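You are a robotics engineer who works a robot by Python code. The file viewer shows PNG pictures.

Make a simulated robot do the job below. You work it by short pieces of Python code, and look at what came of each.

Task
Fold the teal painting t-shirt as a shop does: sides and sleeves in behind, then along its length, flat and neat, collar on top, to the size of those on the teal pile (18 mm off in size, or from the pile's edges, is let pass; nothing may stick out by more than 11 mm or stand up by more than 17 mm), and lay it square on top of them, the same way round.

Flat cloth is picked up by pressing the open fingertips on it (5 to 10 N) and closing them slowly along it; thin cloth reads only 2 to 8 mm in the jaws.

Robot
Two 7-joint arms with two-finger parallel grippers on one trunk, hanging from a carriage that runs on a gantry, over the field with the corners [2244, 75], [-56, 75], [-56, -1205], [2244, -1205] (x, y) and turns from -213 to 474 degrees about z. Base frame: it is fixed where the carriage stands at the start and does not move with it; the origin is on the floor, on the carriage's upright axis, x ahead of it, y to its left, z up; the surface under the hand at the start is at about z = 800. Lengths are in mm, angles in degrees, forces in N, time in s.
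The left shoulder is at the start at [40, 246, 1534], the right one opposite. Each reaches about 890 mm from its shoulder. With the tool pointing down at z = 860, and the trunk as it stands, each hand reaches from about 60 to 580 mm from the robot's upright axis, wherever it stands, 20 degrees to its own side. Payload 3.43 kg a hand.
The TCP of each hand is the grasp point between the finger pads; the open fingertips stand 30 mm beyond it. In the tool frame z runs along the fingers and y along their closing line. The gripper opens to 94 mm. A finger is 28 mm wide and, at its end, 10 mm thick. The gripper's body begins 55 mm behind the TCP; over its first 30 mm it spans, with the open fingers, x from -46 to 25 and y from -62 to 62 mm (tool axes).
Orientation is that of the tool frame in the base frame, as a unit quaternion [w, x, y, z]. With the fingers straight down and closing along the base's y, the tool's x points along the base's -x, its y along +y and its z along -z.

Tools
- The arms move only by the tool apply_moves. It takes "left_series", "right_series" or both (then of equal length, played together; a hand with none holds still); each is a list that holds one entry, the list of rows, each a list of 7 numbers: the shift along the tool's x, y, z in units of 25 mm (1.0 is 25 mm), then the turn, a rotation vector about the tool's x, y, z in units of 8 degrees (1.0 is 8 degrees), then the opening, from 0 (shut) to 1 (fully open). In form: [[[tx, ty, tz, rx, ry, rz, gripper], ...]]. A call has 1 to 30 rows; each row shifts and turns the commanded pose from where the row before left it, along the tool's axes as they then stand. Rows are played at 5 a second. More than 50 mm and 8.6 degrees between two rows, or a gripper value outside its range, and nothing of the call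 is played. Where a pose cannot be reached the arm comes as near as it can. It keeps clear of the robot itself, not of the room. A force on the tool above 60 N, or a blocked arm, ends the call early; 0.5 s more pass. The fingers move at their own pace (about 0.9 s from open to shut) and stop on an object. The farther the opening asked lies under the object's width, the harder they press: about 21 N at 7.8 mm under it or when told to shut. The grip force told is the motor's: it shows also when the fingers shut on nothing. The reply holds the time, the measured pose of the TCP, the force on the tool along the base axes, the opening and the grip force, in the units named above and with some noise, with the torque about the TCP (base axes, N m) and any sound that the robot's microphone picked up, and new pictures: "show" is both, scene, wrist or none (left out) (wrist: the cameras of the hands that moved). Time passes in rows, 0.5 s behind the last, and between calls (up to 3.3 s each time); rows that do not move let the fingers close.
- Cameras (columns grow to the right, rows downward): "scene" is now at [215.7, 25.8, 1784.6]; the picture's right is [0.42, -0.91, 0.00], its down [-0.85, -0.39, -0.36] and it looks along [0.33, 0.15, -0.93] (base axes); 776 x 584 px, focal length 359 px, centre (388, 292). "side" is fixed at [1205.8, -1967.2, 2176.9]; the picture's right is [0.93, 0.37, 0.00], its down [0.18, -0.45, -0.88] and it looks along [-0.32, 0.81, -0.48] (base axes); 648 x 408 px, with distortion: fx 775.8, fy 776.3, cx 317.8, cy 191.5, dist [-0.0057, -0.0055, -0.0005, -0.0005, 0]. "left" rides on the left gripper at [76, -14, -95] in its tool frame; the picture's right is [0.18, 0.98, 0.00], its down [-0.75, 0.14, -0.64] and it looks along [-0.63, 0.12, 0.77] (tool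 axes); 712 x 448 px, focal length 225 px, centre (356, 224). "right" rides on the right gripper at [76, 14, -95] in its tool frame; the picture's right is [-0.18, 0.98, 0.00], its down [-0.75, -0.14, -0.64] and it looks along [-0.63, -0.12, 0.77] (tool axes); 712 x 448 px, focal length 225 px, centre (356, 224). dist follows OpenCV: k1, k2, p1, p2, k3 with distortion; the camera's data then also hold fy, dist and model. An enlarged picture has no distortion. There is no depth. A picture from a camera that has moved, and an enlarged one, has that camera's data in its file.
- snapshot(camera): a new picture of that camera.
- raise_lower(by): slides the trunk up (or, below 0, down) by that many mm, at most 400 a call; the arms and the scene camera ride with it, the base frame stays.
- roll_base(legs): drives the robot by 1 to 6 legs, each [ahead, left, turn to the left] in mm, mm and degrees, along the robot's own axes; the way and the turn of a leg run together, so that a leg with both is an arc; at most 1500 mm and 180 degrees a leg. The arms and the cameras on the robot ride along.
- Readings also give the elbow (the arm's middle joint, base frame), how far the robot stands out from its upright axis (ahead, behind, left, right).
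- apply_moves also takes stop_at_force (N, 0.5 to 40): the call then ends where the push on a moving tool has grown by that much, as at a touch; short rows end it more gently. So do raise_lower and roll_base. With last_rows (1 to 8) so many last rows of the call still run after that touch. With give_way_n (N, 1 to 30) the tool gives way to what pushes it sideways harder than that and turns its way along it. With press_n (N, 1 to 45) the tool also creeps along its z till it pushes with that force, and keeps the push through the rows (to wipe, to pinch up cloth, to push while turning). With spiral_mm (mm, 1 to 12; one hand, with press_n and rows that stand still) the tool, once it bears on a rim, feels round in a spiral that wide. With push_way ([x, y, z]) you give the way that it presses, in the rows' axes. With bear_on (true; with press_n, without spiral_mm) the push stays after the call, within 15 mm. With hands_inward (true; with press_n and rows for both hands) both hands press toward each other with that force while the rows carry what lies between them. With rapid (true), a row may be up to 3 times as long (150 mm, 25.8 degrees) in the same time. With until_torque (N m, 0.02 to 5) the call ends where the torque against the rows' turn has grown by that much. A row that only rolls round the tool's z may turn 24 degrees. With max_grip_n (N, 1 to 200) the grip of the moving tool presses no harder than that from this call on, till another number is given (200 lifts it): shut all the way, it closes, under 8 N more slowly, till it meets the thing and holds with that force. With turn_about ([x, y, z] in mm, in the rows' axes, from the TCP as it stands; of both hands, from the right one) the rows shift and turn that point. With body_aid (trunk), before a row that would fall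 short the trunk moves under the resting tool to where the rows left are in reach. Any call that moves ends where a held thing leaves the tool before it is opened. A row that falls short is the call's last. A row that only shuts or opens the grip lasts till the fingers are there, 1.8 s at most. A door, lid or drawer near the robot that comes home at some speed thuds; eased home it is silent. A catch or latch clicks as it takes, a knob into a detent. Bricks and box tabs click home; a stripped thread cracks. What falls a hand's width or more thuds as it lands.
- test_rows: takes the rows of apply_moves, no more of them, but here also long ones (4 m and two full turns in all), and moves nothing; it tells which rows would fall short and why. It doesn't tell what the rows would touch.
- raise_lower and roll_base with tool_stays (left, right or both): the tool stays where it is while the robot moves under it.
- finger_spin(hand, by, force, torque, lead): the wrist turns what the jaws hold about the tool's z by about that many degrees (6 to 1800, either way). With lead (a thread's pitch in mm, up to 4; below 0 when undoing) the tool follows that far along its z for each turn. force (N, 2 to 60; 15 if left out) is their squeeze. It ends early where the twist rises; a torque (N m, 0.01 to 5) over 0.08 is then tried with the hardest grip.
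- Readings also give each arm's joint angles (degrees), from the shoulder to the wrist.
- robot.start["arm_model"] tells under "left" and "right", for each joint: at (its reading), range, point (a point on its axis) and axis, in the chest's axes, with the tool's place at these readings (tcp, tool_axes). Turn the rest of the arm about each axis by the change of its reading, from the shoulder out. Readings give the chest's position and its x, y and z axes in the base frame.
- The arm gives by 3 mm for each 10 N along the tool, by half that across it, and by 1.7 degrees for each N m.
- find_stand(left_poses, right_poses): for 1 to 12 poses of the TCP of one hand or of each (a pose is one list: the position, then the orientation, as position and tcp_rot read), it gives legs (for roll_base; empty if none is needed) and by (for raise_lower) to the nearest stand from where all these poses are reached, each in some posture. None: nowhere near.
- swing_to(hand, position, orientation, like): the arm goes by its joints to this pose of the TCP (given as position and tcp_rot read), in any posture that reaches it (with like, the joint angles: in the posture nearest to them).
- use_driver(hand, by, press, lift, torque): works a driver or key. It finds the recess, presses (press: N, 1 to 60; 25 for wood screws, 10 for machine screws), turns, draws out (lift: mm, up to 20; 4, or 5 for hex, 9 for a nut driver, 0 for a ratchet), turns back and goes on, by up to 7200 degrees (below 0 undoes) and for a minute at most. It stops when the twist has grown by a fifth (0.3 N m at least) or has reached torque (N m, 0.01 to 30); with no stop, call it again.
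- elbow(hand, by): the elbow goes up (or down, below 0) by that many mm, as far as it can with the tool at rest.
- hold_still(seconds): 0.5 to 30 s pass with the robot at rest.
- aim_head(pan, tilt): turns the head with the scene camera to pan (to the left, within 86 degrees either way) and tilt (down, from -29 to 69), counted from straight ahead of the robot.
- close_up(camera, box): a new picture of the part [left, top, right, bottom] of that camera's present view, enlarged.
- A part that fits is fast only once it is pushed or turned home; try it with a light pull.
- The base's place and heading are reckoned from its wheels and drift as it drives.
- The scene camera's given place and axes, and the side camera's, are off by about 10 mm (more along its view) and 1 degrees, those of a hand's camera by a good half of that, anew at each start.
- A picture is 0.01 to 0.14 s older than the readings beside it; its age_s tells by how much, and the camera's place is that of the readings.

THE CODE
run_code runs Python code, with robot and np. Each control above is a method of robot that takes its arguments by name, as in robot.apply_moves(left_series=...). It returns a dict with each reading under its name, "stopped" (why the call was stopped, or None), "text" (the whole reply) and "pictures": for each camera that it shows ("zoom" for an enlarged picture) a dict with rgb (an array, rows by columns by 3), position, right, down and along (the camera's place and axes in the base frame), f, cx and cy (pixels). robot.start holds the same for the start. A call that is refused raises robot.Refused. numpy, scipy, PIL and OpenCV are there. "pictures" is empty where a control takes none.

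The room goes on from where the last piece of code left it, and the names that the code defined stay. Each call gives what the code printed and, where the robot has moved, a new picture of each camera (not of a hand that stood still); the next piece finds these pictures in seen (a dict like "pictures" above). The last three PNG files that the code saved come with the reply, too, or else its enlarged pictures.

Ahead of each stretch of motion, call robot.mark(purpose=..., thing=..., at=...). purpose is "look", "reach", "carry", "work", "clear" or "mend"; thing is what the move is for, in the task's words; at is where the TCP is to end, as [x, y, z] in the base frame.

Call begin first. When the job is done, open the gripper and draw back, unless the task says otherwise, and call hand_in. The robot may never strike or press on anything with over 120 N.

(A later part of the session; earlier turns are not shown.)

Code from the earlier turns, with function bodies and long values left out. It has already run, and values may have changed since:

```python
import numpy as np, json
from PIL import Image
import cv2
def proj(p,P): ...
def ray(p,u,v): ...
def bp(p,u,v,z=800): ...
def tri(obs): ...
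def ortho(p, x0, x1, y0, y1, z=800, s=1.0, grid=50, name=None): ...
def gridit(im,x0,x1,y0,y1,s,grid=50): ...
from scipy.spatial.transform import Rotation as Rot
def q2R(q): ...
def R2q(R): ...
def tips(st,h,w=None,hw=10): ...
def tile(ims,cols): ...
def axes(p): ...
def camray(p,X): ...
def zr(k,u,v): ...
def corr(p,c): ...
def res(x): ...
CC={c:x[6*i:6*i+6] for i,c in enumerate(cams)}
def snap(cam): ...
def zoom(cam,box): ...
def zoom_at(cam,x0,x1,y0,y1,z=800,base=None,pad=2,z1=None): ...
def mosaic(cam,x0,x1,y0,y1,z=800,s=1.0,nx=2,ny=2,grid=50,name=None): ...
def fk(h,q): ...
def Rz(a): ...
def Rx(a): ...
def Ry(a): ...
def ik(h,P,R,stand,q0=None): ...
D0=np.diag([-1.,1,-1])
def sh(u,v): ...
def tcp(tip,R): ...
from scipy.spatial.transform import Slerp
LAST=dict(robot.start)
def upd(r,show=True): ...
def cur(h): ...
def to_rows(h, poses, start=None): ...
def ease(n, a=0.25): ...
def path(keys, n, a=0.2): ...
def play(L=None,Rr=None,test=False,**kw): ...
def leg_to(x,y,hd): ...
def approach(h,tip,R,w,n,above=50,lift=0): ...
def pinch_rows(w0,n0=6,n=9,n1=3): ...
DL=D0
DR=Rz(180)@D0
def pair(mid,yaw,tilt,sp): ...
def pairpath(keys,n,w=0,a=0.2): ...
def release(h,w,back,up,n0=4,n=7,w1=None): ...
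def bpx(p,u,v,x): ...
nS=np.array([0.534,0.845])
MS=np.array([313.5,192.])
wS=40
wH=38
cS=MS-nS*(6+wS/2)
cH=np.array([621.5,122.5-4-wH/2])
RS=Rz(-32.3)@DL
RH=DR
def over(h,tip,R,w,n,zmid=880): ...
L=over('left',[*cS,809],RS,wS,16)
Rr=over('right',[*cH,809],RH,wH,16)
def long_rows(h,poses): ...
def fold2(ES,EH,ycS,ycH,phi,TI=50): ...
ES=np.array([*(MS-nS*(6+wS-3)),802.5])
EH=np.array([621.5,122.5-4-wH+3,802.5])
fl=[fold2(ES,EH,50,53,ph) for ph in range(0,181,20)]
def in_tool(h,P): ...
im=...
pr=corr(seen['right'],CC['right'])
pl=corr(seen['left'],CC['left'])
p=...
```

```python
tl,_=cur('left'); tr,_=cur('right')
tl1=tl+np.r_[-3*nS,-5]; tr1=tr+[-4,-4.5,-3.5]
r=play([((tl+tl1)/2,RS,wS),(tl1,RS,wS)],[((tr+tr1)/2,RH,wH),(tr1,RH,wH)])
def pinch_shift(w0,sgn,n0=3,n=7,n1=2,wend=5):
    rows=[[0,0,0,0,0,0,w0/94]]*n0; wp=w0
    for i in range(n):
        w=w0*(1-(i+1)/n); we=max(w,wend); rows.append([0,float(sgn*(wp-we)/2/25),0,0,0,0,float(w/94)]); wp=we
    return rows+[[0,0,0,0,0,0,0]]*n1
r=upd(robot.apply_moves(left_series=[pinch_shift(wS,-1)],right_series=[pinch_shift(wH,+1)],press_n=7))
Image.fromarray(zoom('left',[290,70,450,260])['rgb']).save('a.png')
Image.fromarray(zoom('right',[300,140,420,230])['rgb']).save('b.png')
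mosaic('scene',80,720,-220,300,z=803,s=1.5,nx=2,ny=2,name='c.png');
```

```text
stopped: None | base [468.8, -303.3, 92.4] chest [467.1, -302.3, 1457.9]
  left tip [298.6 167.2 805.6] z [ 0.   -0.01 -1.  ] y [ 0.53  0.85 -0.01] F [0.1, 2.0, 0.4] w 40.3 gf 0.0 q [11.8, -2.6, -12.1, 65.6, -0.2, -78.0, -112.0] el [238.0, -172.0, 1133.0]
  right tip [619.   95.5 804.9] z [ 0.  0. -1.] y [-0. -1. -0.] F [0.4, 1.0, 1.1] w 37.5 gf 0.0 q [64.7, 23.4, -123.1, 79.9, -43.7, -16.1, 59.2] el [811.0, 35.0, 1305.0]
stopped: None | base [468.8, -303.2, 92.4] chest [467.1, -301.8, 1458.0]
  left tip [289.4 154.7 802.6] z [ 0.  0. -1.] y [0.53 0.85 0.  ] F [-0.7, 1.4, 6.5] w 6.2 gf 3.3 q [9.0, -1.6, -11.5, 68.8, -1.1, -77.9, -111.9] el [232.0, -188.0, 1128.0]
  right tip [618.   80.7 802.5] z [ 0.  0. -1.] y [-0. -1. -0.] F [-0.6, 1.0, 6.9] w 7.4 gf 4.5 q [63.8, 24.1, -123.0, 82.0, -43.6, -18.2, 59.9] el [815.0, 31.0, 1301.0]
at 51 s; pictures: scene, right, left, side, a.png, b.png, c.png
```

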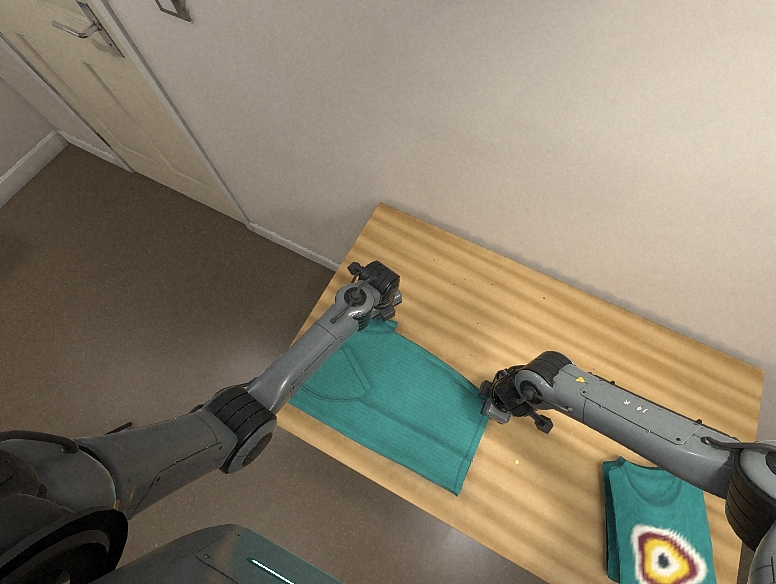

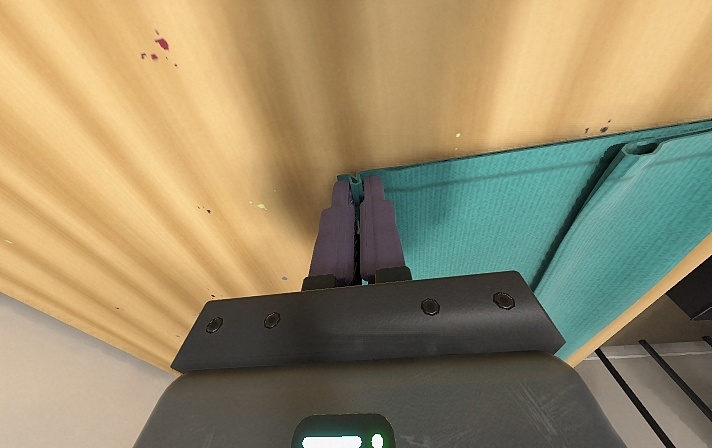

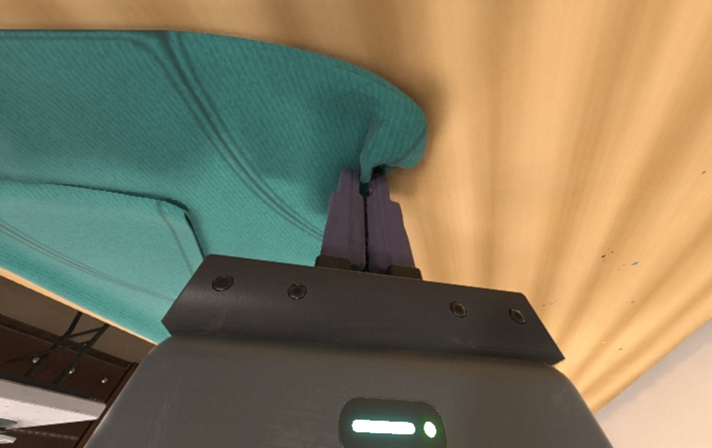

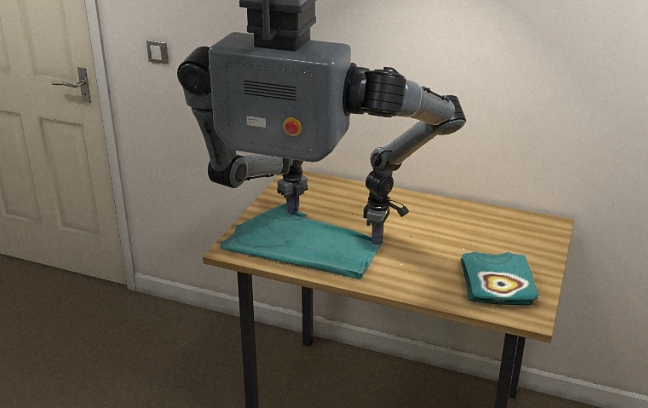

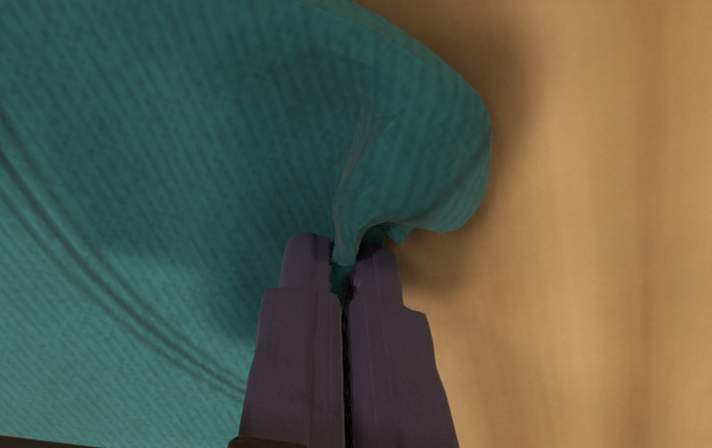

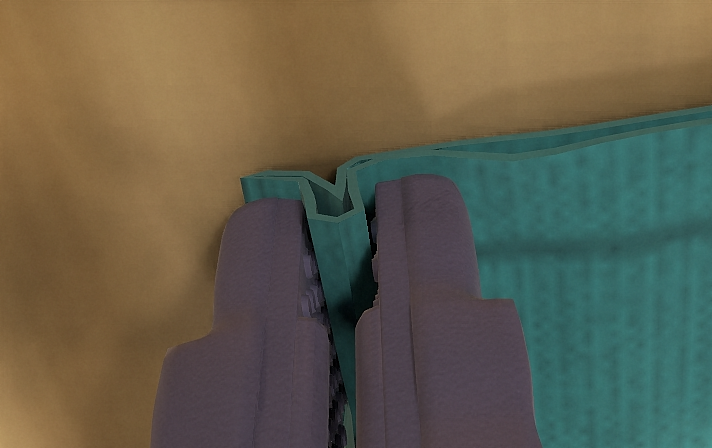

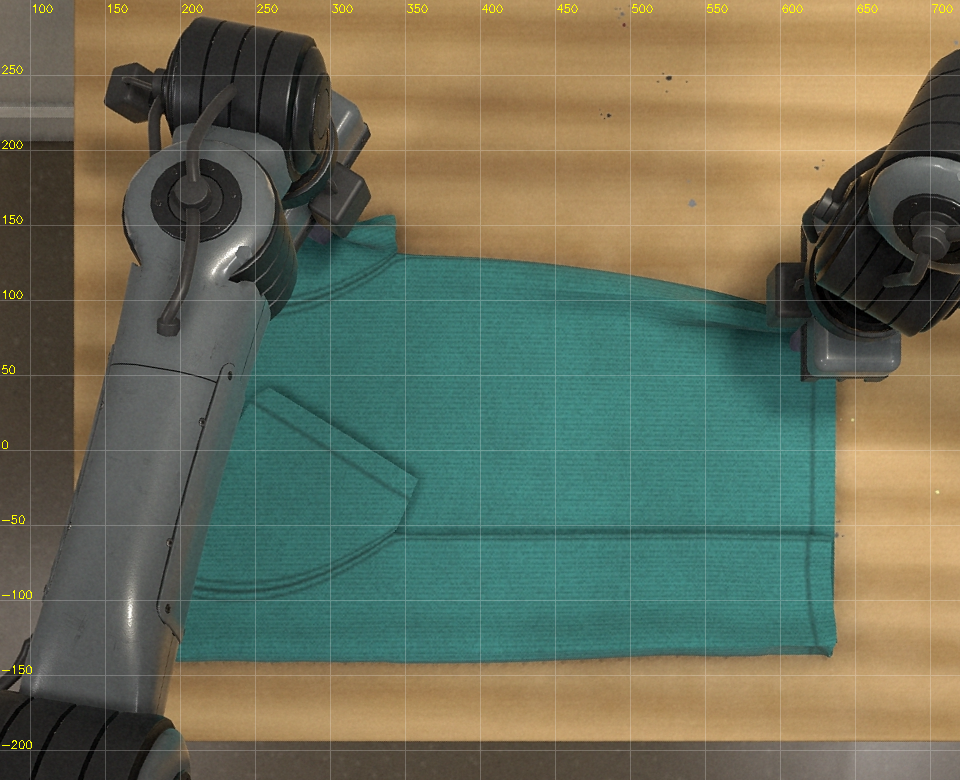

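```python
tl,RL0=cur('left'); tr,RR0=cur('right')
ES=tl.copy(); EH=tr.copy()
ycS=57.5; ycH=58.3
s_=ease(24,0.2); fl=[fold2(ES,EH,ycS,ycH,180*s) for s in s_]
L=[f[0] for f in fl]; Rr=[f[1] for f in fl]
# lift a little earlier at the hem so that it rolls and does not push
Rr=[(t+[0,0,7*np.sin(np.pi*s)**.5 if s<1 else 0],R,w) for (t,R,w),s in zip(Rr,s_)]
print(L[-1][0],Rr[-1][0],max(p[0][2] for p in L),max(p[0][2] for p in Rr))
play(L,Rr,test=True)
robot.mark(purpose='work',thing='teal painting t-shirt',at=[float(v) for v in tcp(L[-1][0],L[-1][1])])
r=play(L,Rr)
Image.fromarray(zoom('left',[240,60,520,260])['rgb']).save('a.png')
Image.fromarray(zoom('right',[290,120,450,230])['rgb']).save('b.png')
mosaic('scene',80,720,-220,200,z=808,s=1.5,nx=2,ny=2,name='c.png');
```

```text
[289.41666657 -36.65761356 826.        ] [618.02005928  35.94012036 820.        ] 894.1242966632394 840.0727429567025
every row is in reach
stopped: None | base [468.8, -303.2, 92.4] chest [467.1, -302.3, 1458.1]
  left tip [288.7 -38.7 823.6] z [-0.41  0.64 -0.65] y [-0.34  0.55  0.76] F [-2.3, -1.6, 1.4] w 4.0 gf 21.1 q [43.5, 12.8, -146.4, 90.1, 45.3, -100.1, 31.9] el [153.0, -63.0, 1198.0]
  right tip [618.2  34.2 817.9] z [-0.    0.76 -0.65] y [-0.   -0.65 -0.76] F [0.1, 1.3, 0.0] w 3.7 gf 21.1 q [40.6, 22.6, -144.4, 86.5, 70.7, -66.2, -12.1] el [817.0, -59.0, 1199.0]
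at 57 s; pictures: scene, right, left, side, a.png, b.png, c.png
```

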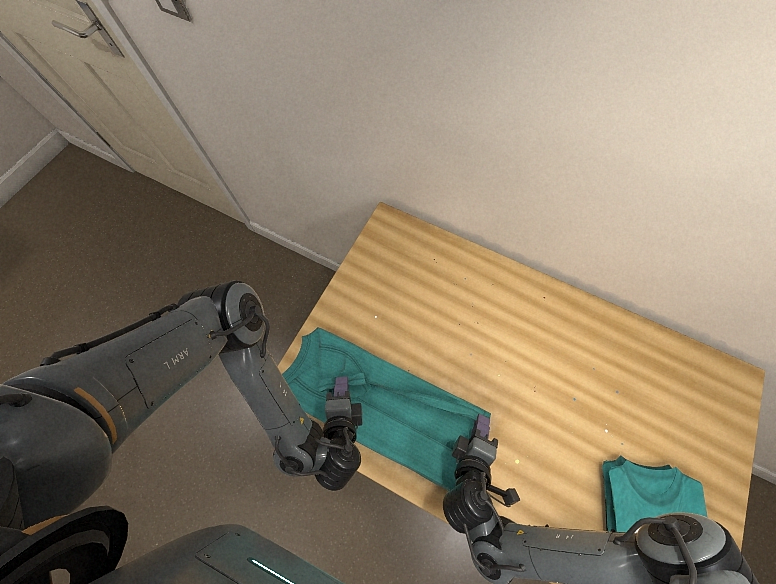

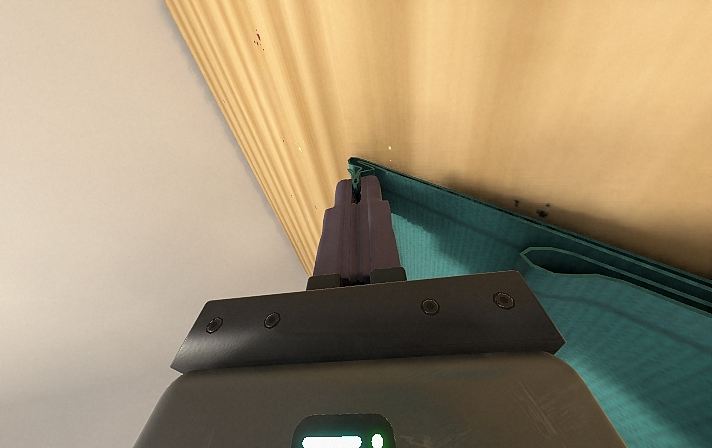

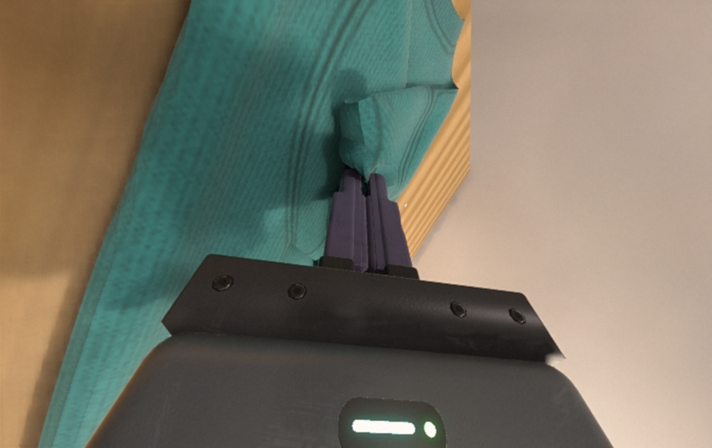

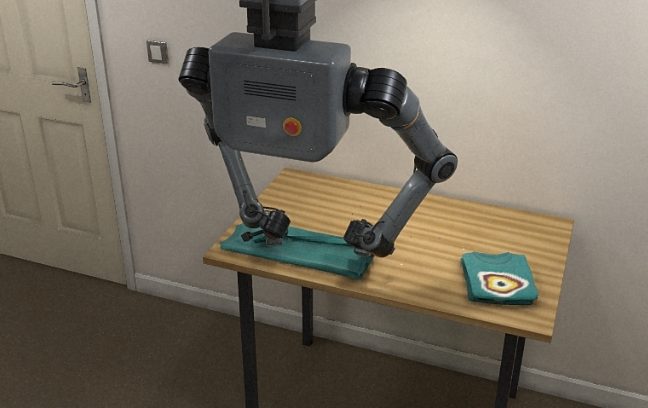

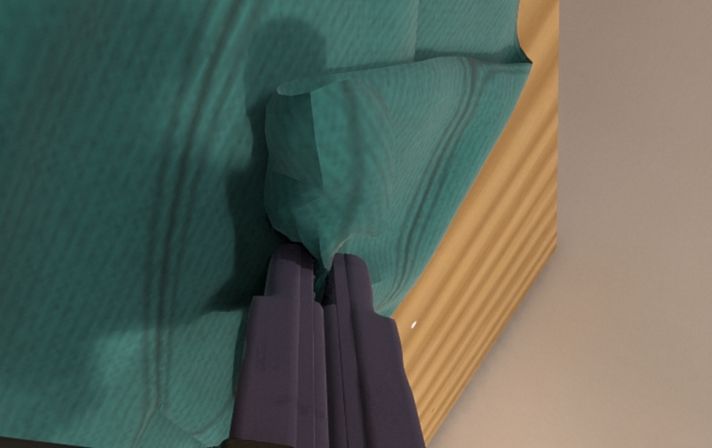

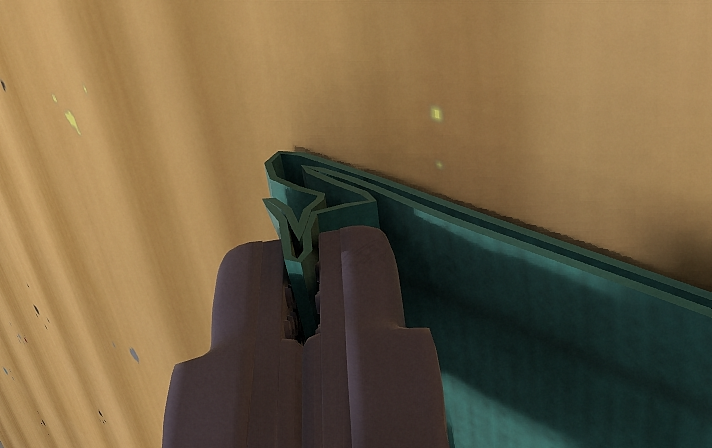

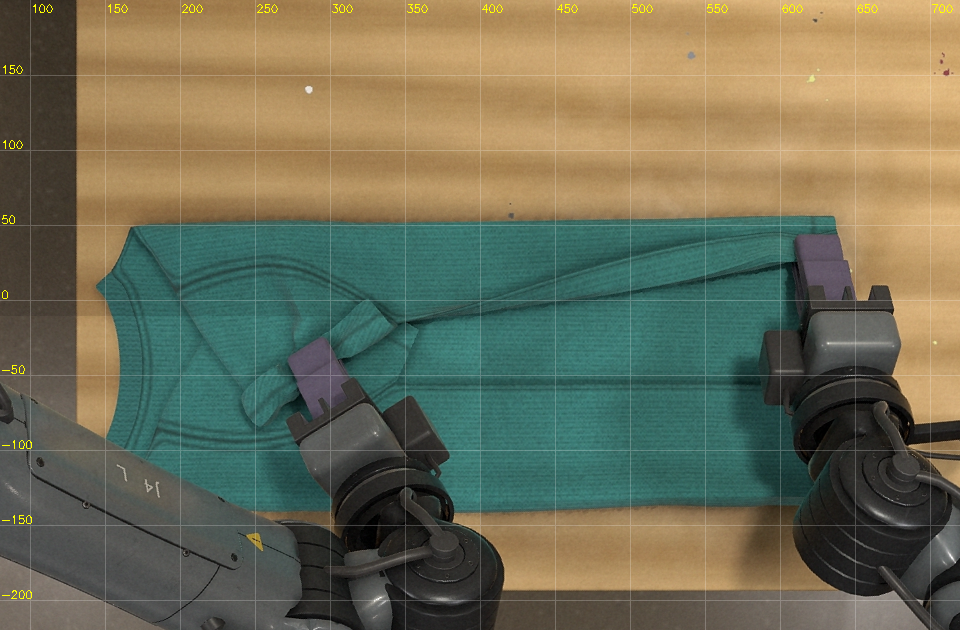

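```python
def release2(h,w,back,up0,up1,up2,n0=3,n=9):
    t0,R=cur(h); hd=R[:,2].copy(); hd[2]=0; hd/=np.linalg.norm(hd)
    P=[(t0+[0,0,up0*(i+1)/n0],R,w*min(1,(i+2)/3)) for i in range(n0)]
    P+=path([(0,t0+[0,0,up0],R,w),(0.55,t0-hd*back*.72+[0,0,up1],R,w),(1,t0-hd*back+[0,0,up2],R,w)],n)
    return P
L=release2('left',20,58,4,9,42); Rr=release2('right',20,58,4,7,46)
play(L,Rr,test=True)
robot.mark(purpose='clear',thing='teal painting t-shirt',at=[float(v) for v in tcp(L[-1][0],L[-1][1])])
r=play(L,Rr)
Image.fromarray(zoom('left',[240,40,520,260])['rgb']).save('a.png')
Image.fromarray(zoom('right',[270,90,450,220])['rgb']).save('b.png')
mosaic('scene',80,720,-220,200,z=808,s=1.5,nx=2,ny=2,name='c.png');
```

```text
every row is in reach
stopped: None | base [468.8, -303.2, 92.4] chest [467.1, -302.4, 1458.4]
  left tip [319.3 -88.3 865.4] z [-0.41  0.64 -0.65] y [-0.34  0.55  0.76] F [-2.4, -0.8, -1.6] w 19.8 gf 0.0 q [43.3, 13.0, -140.5, 101.2, 18.2, -109.9, 53.7] el [155.0, -63.0, 1198.0]
  right tip [619.2 -23.7 863.1] z [-0.    0.76 -0.65] y [-0.   -0.65 -0.76] F [1.4, 2.6, -3.1] w 19.8 gf 0.0 q [14.6, 34.3, -112.3, 98.8, 83.4, -45.5, -51.6] el [876.0, -183.0, 1169.0]
at 59 s; pictures: scene, right, left, side, a.png, b.png, c.png
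```

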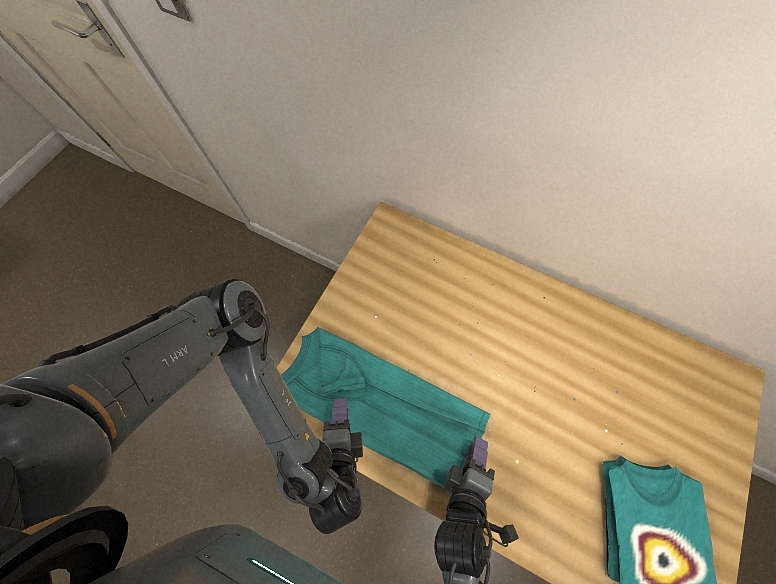

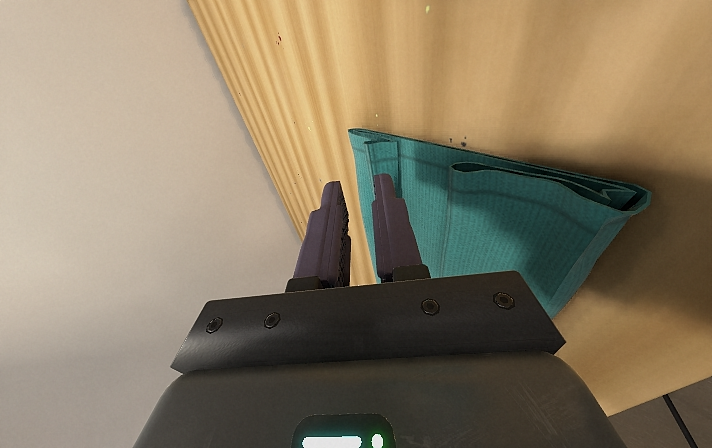

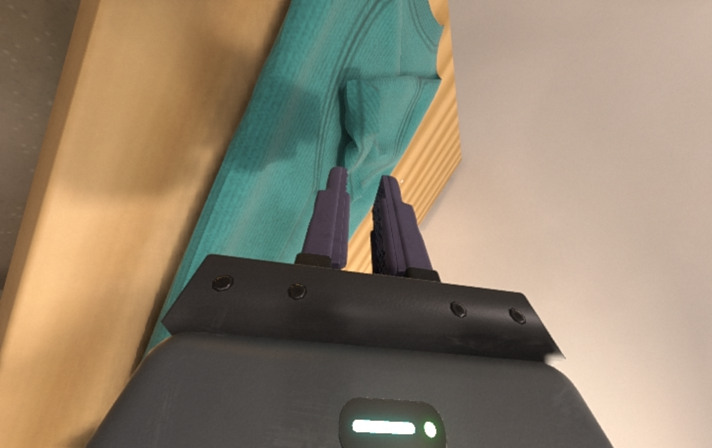

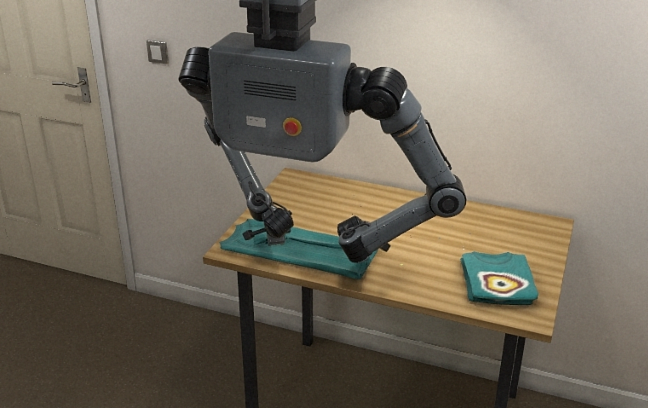

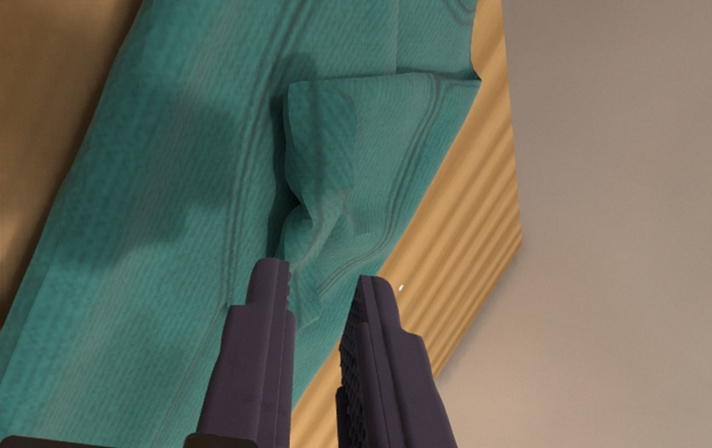

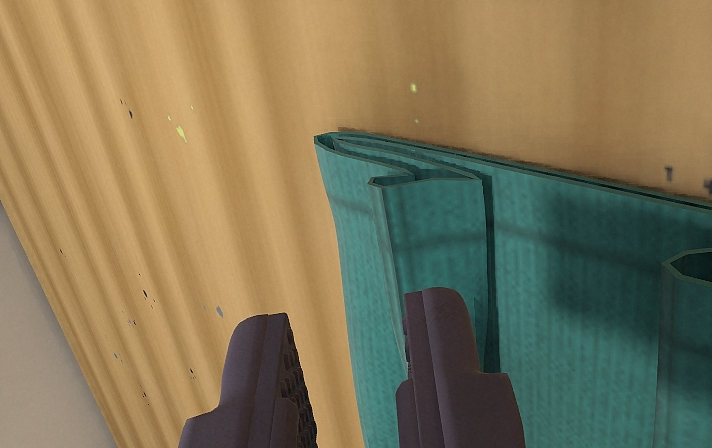

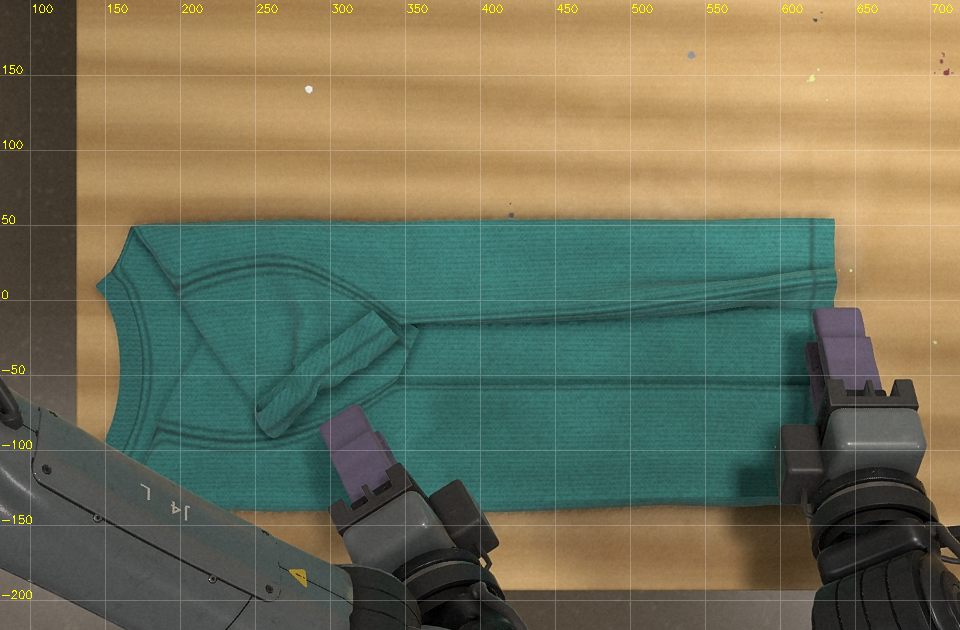

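```python
p1=zoom_at('side',220,380,-120,20,z=800,z1=840); Image.fromarray(p1['rgb']).save('a.png')
p2=zoom_at('scene',220,380,-120,20,z=800,z1=840); Image.fromarray(p2['rgb']).save('b.png')
p3=zoom('left',[310,60,450,200]); Image.fromarray(p3['rgb']).save('c.png')
p4=zoom('right',[270,90,450,220])
for nm,(u,v) in dict(bot=(340,134),bot2=(600,182),edge=(315,138),mid=(412,175),tail=(370,183),crease=(483,180),F=(662,265)).items():
    print(nm,bpx(p4,u,v,632).round(1))
```

```text
bot [632.   49.2 802.2]
bot2 [632.  -32.8 800.9]
edge [632.   54.1 807.1]
mid [632.    8.  814.7]
tail [632.   14.1 822.3]
crease [632.   -9.6 810. ]
F [632.  -62.1 824.7]
at 59 s; pictures: a.png, b.png, c.png
```

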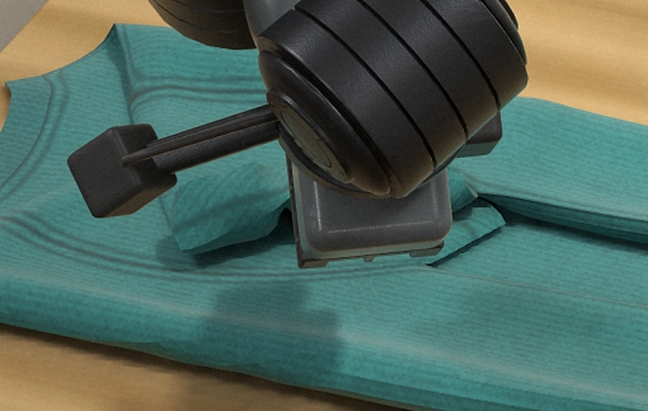

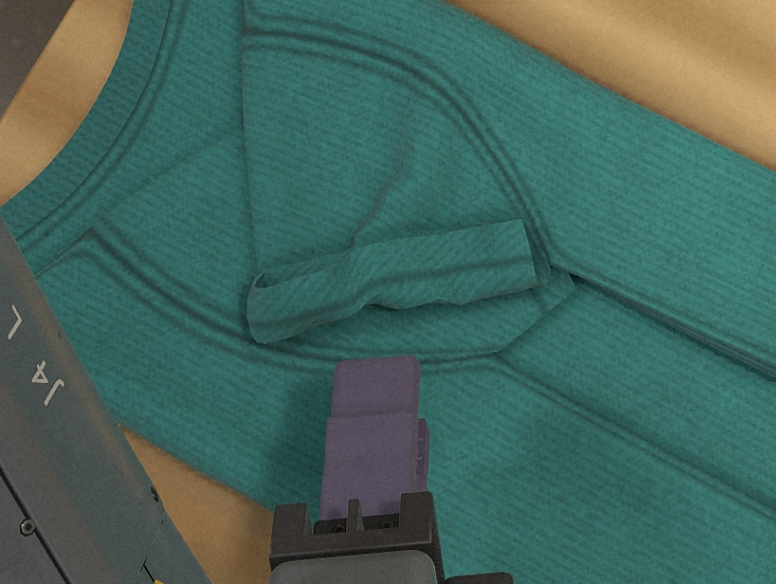

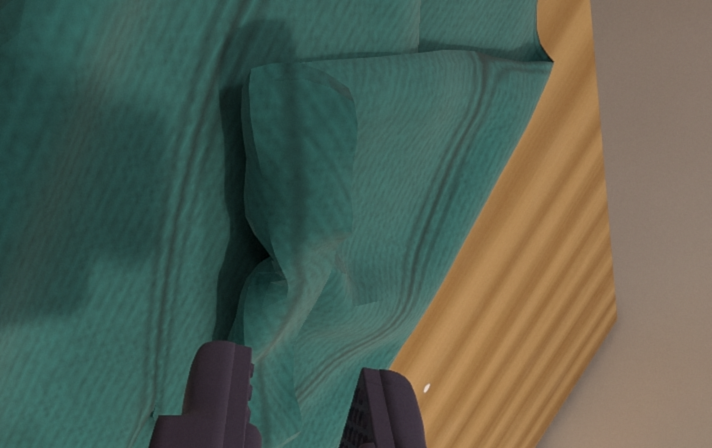

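```python
print('cuff',tri([(p2,262,276),(p3,352,95)]),tri([(p2,355,240),(p3,345,235)]))
nO=np.array([0.56,-0.83]); 
RLs=Rz(34)@Rx(-3)@DL; RRs=Rx(-3)@DR
def hop(h,tip,R,w,n,zmid,zpre=30,f1=.55):
    t0,R0=cur(h); w0=LAST[h+'_grip_width']; tip=np.array(tip,float); S=Slerp([0,1],Rot.from_matrix([R0,R]))
    m1=t0+(tip-t0)*f1; m1[2]=zmid; m2=t0+(tip-t0)*.99; m2[2]=tip[2]+zpre
    return path([(0,t0,R0,w0),(0.42,m1,S(.55).as_matrix(),w),(0.8,m2,S(.99).as_matrix(),w),(1,tip,R,w)],n)
L=hop('left',[284,-24,817],RLs,0,13,872); Rr=hop('right',[616,31,815],RRs,0,13,868)
play(L,Rr,test=True)
robot.mark(purpose='mend',thing='teal painting t-shirt',at=[284,-24,843])
r=play(L,Rr)
Image.fromarray(zoom('left',[240,60,480,260])['rgb']).save('a.png')
Image.fromarray(zoom('right',[280,120,460,250])['rgb']).save('b.png')
Image.fromarray(zoom_at('side',130,660,-150,60,z=800,z1=840)['rgb']).save('c.png')
```

```text
cuff (array([253.38749964, -70.98471048, 828.03854007]), [np.float64(1.9200535080663719), np.float64(1.9200535080663954)]) (array([276.19622327, -43.72873996, 827.24221823]), [np.float64(2.9071988358234266), np.float64(2.9071988358234293)])
every row is in reach
stopped: None | base [468.8, -303.3, 92.4] chest [467.1, -302.3, 1458.1]
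  left tip [284.9 -23.5 817. ] z [ 0.03 -0.04 -1.  ] y [-0.56  0.83 -0.05] F [-0.6, 1.6, 1.5] w 0.0 gf 15.5 q [-19.7, 3.0, -10.1, 100.1, -11.7, -81.9, -36.2] el [211.0, -358.0, 1129.0]
  right tip [615.6  31.2 815. ] z [ 0.   -0.05 -1.  ] y [-0.01 -1.    0.05] F [0.7, -0.7, 0.9] w 0.0 gf 14.5 q [-4.1, 9.8, -14.3, 88.1, -58.0, -79.3, -15.2] el [761.0, -245.0, 1122.0]
at 62 s; pictures: scene, right, left, side, a.png, b.png, c.png
```

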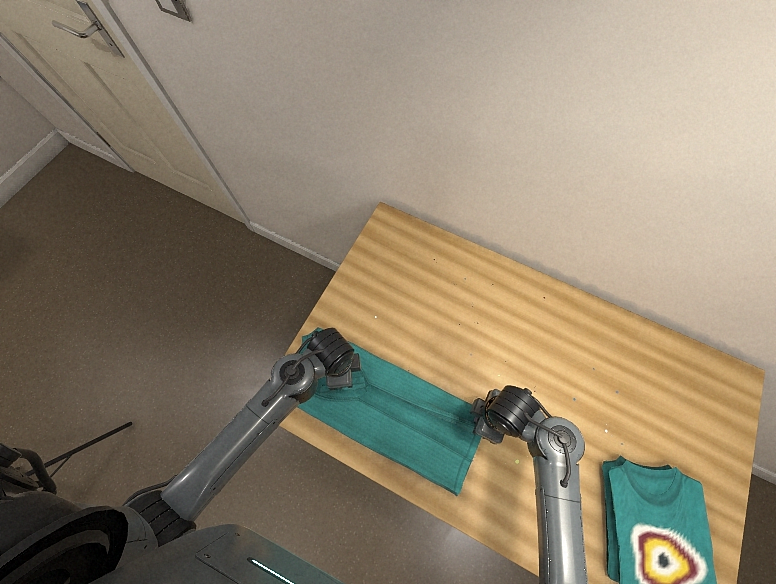

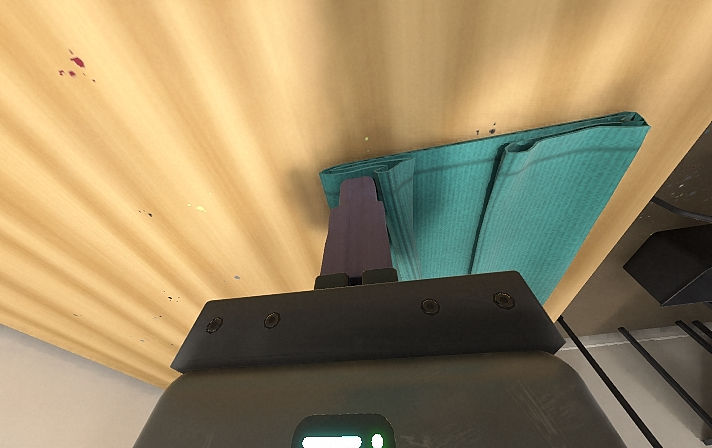

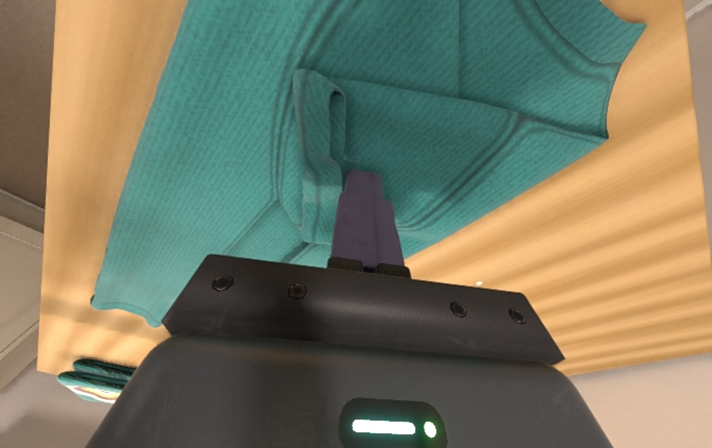

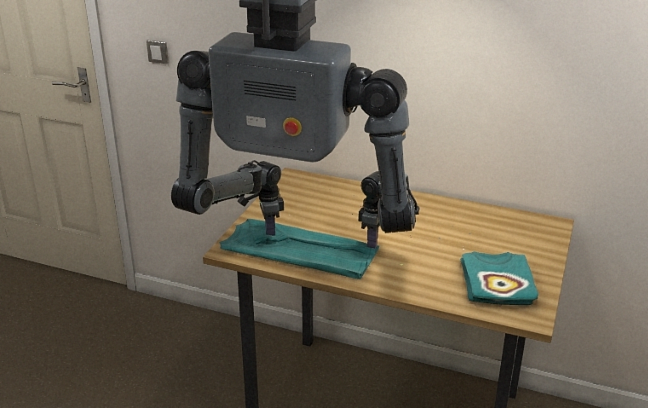

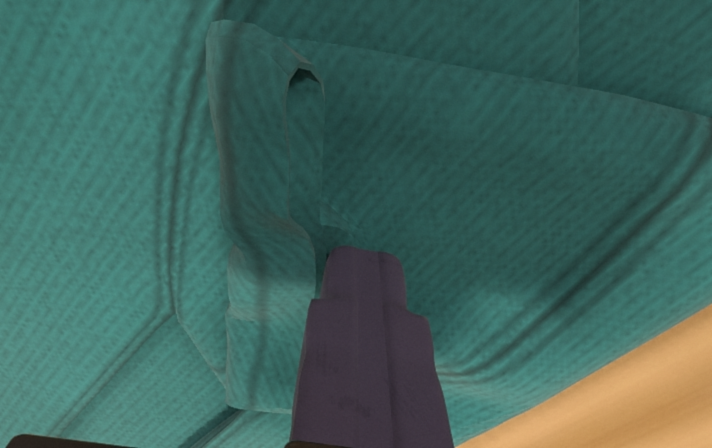

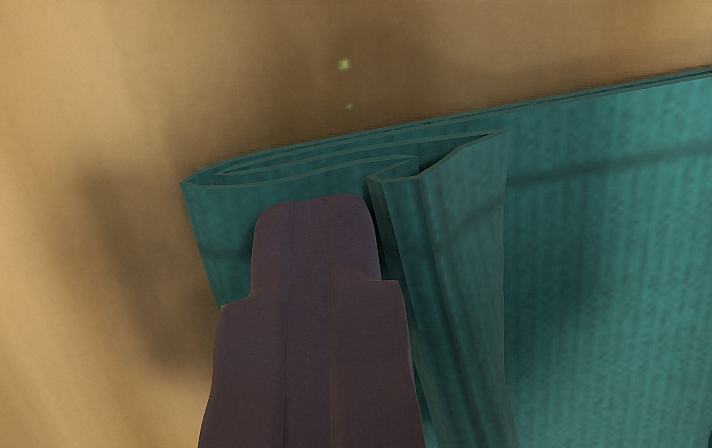

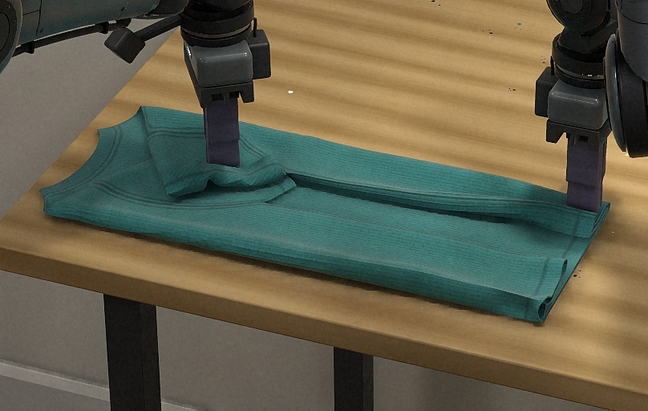

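```python
def spread_rows(w1,sgn,n0=2,n=9,n1=1):
    rows=[[0,0,0,0,0,0,0]]*n0
    for i in range(n): rows.append([0,float(sgn*w1/n/2/25),0,0,0,0,float(w1*(i+1)/n/94)])
    return rows+[[0,0,0,0,0,0,w1/94]]*n1
robot.mark(purpose='mend',thing='teal painting t-shirt',at=[303,-51,840])
r=upd(robot.apply_moves(left_series=[spread_rows(66,-1)],right_series=[spread_rows(52,+1)],press_n=5))
Image.fromarray(zoom('left',[220,50,480,260])['rgb']).save('a.png')
Image.fromarray(zoom('right',[270,110,470,250])['rgb']).save('b.png')
Image.fromarray(zoom_at('side',130,660,-150,60,z=800,z1=840)['rgb']).save('c.png')
```

```text
stopped: None | base [468.8, -303.2, 92.4] chest [467.1, -302.2, 1458.2]
  left tip [303.5 -51.4 811.8] z [ 0.03 -0.04 -1.  ] y [-0.56  0.83 -0.05] F [-2.3, 1.1, 0.4] w 65.7 gf 0.1 q [-22.7, 5.9, -15.6, 101.7, -9.1, -79.9, -32.7] el [197.0, -375.0, 1135.0]
  right tip [615.7   4.4 806.6] z [-0.   -0.05 -1.  ] y [ 0.   -1.    0.05] F [0.3, 0.6, 1.4] w 51.8 gf 0.1 q [-7.3, 12.8, -17.6, 90.8, -55.3, -76.7, -14.3] el [778.0, -262.0, 1125.0]
at 65 s; pictures: scene, right, left, side, a.png, b.png, c.png
```

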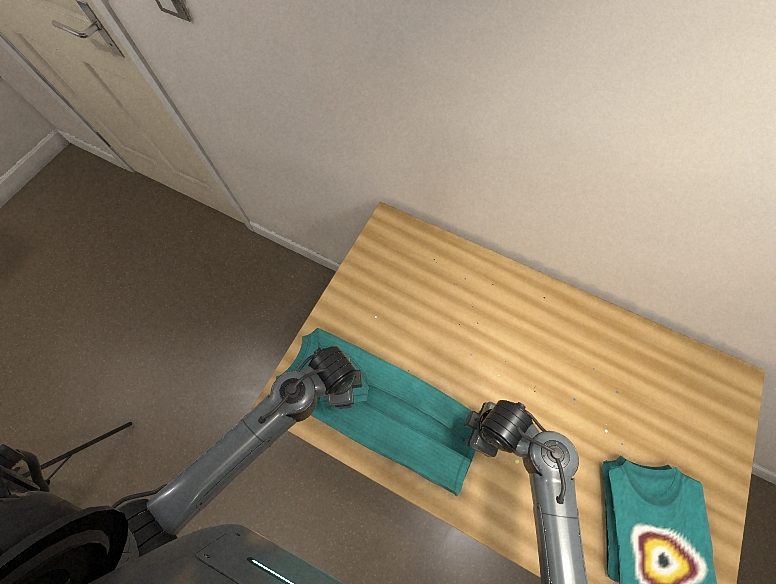

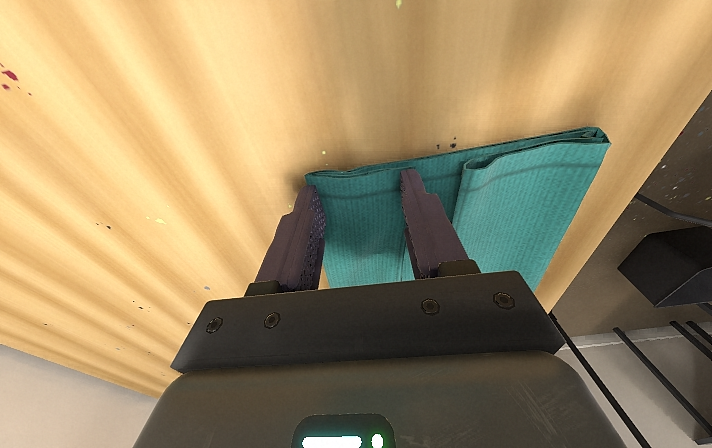

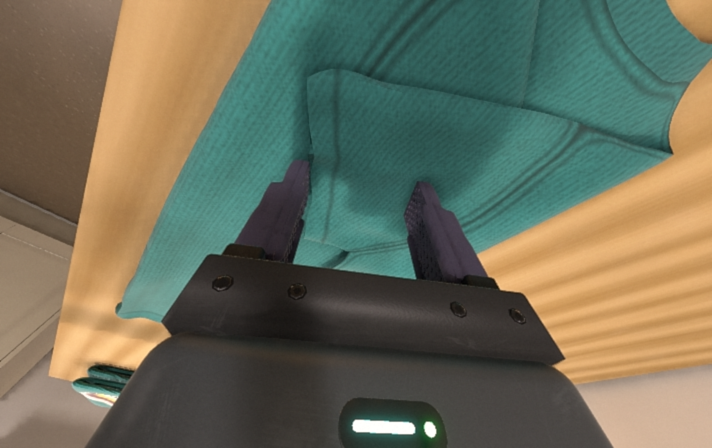

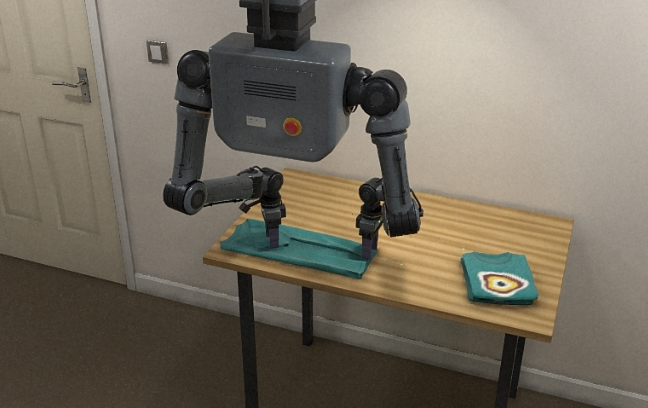

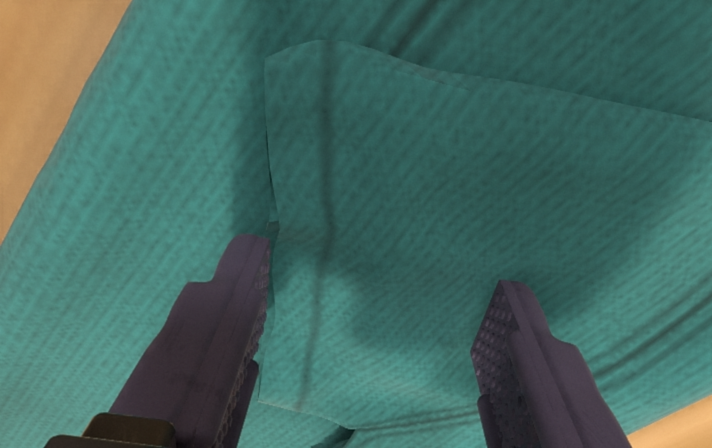

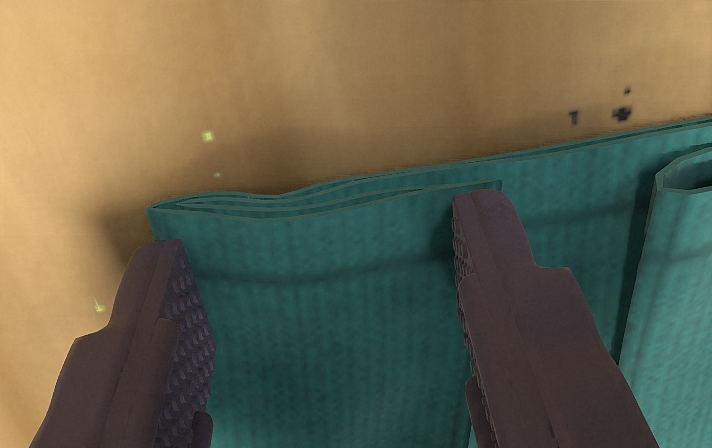

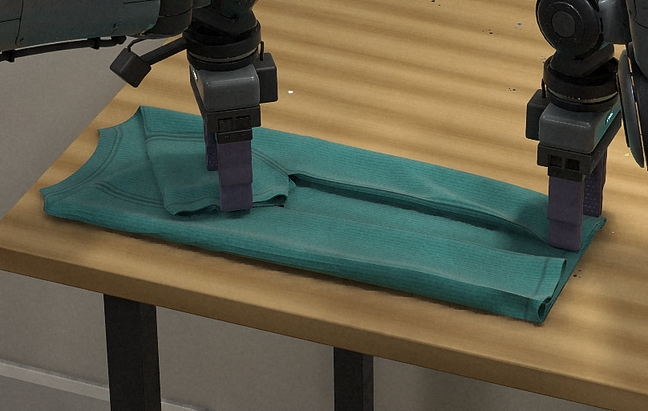

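```python
RN=Rz(90)@D0
def lift_hop(h,tip,R,w,n,zmid,zpre=14,up=18):
    t0,R0=cur(h); w0=LAST[h+'_grip_width']; tip=np.array(tip,float); S=Slerp([0,1],Rot.from_matrix([R0,R]))
    m1=t0+(tip-t0)*.5; m1[2]=zmid; m2=t0+(tip-t0)*.97; m2[2]=tip[2]+zpre
    return path([(0,t0,R0,w0),(0.16,t0+[0,0,up],S(.03).as_matrix(),w0),(0.52,m1,S(.53).as_matrix(),(w+w0)/2),(0.86,m2,S(.96).as_matrix(),w),(1,tip,R,w)],n,a=0.15)
L=lift_hop('left',[305,-129,826],RN,94,19,848); Rr=lift_hop('right',[520,-126,826],RN,94,19,848)
play(L,Rr,test=True)
robot.mark(purpose='work',thing='teal painting t-shirt',at=[305,-129,837])
r=play(L,Rr)
mosaic('scene',80,720,-220,200,z=808,s=1.5,nx=2,ny=2,name='c.png')
Image.fromarray(zoom_at('side',130,660,-150,60,z=800,z1=840)['rgb']).save('b.png')
```

```text
every row is in reach
stopped: None | base [468.8, -303.2, 92.4] chest [467.0, -302.3, 1458.1]
  left tip [ 305.2 -129.3  826.4] z [ 0.  0. -1.] y [-1.  0. -0.] F [-0.8, 0.4, 1.4] w 93.6 gf 0.0 q [-34.0, 12.2, -27.2, 111.4, 22.2, -74.7, 5.2] el [168.0, -438.0, 1166.0]
  right tip [ 520.  -125.8  826.5] z [ 0.01 -0.01 -1.  ] y [-1.   -0.   -0.01] F [0.0, -1.9, 0.5] w 92.7 gf 0.0 q [-15.7, 20.7, -50.9, 105.9, -1.9, -80.5, 57.8] el [811.0, -318.0, 1139.0]
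at 69 s; pictures: scene, right, left, side, c.png, b.png
```

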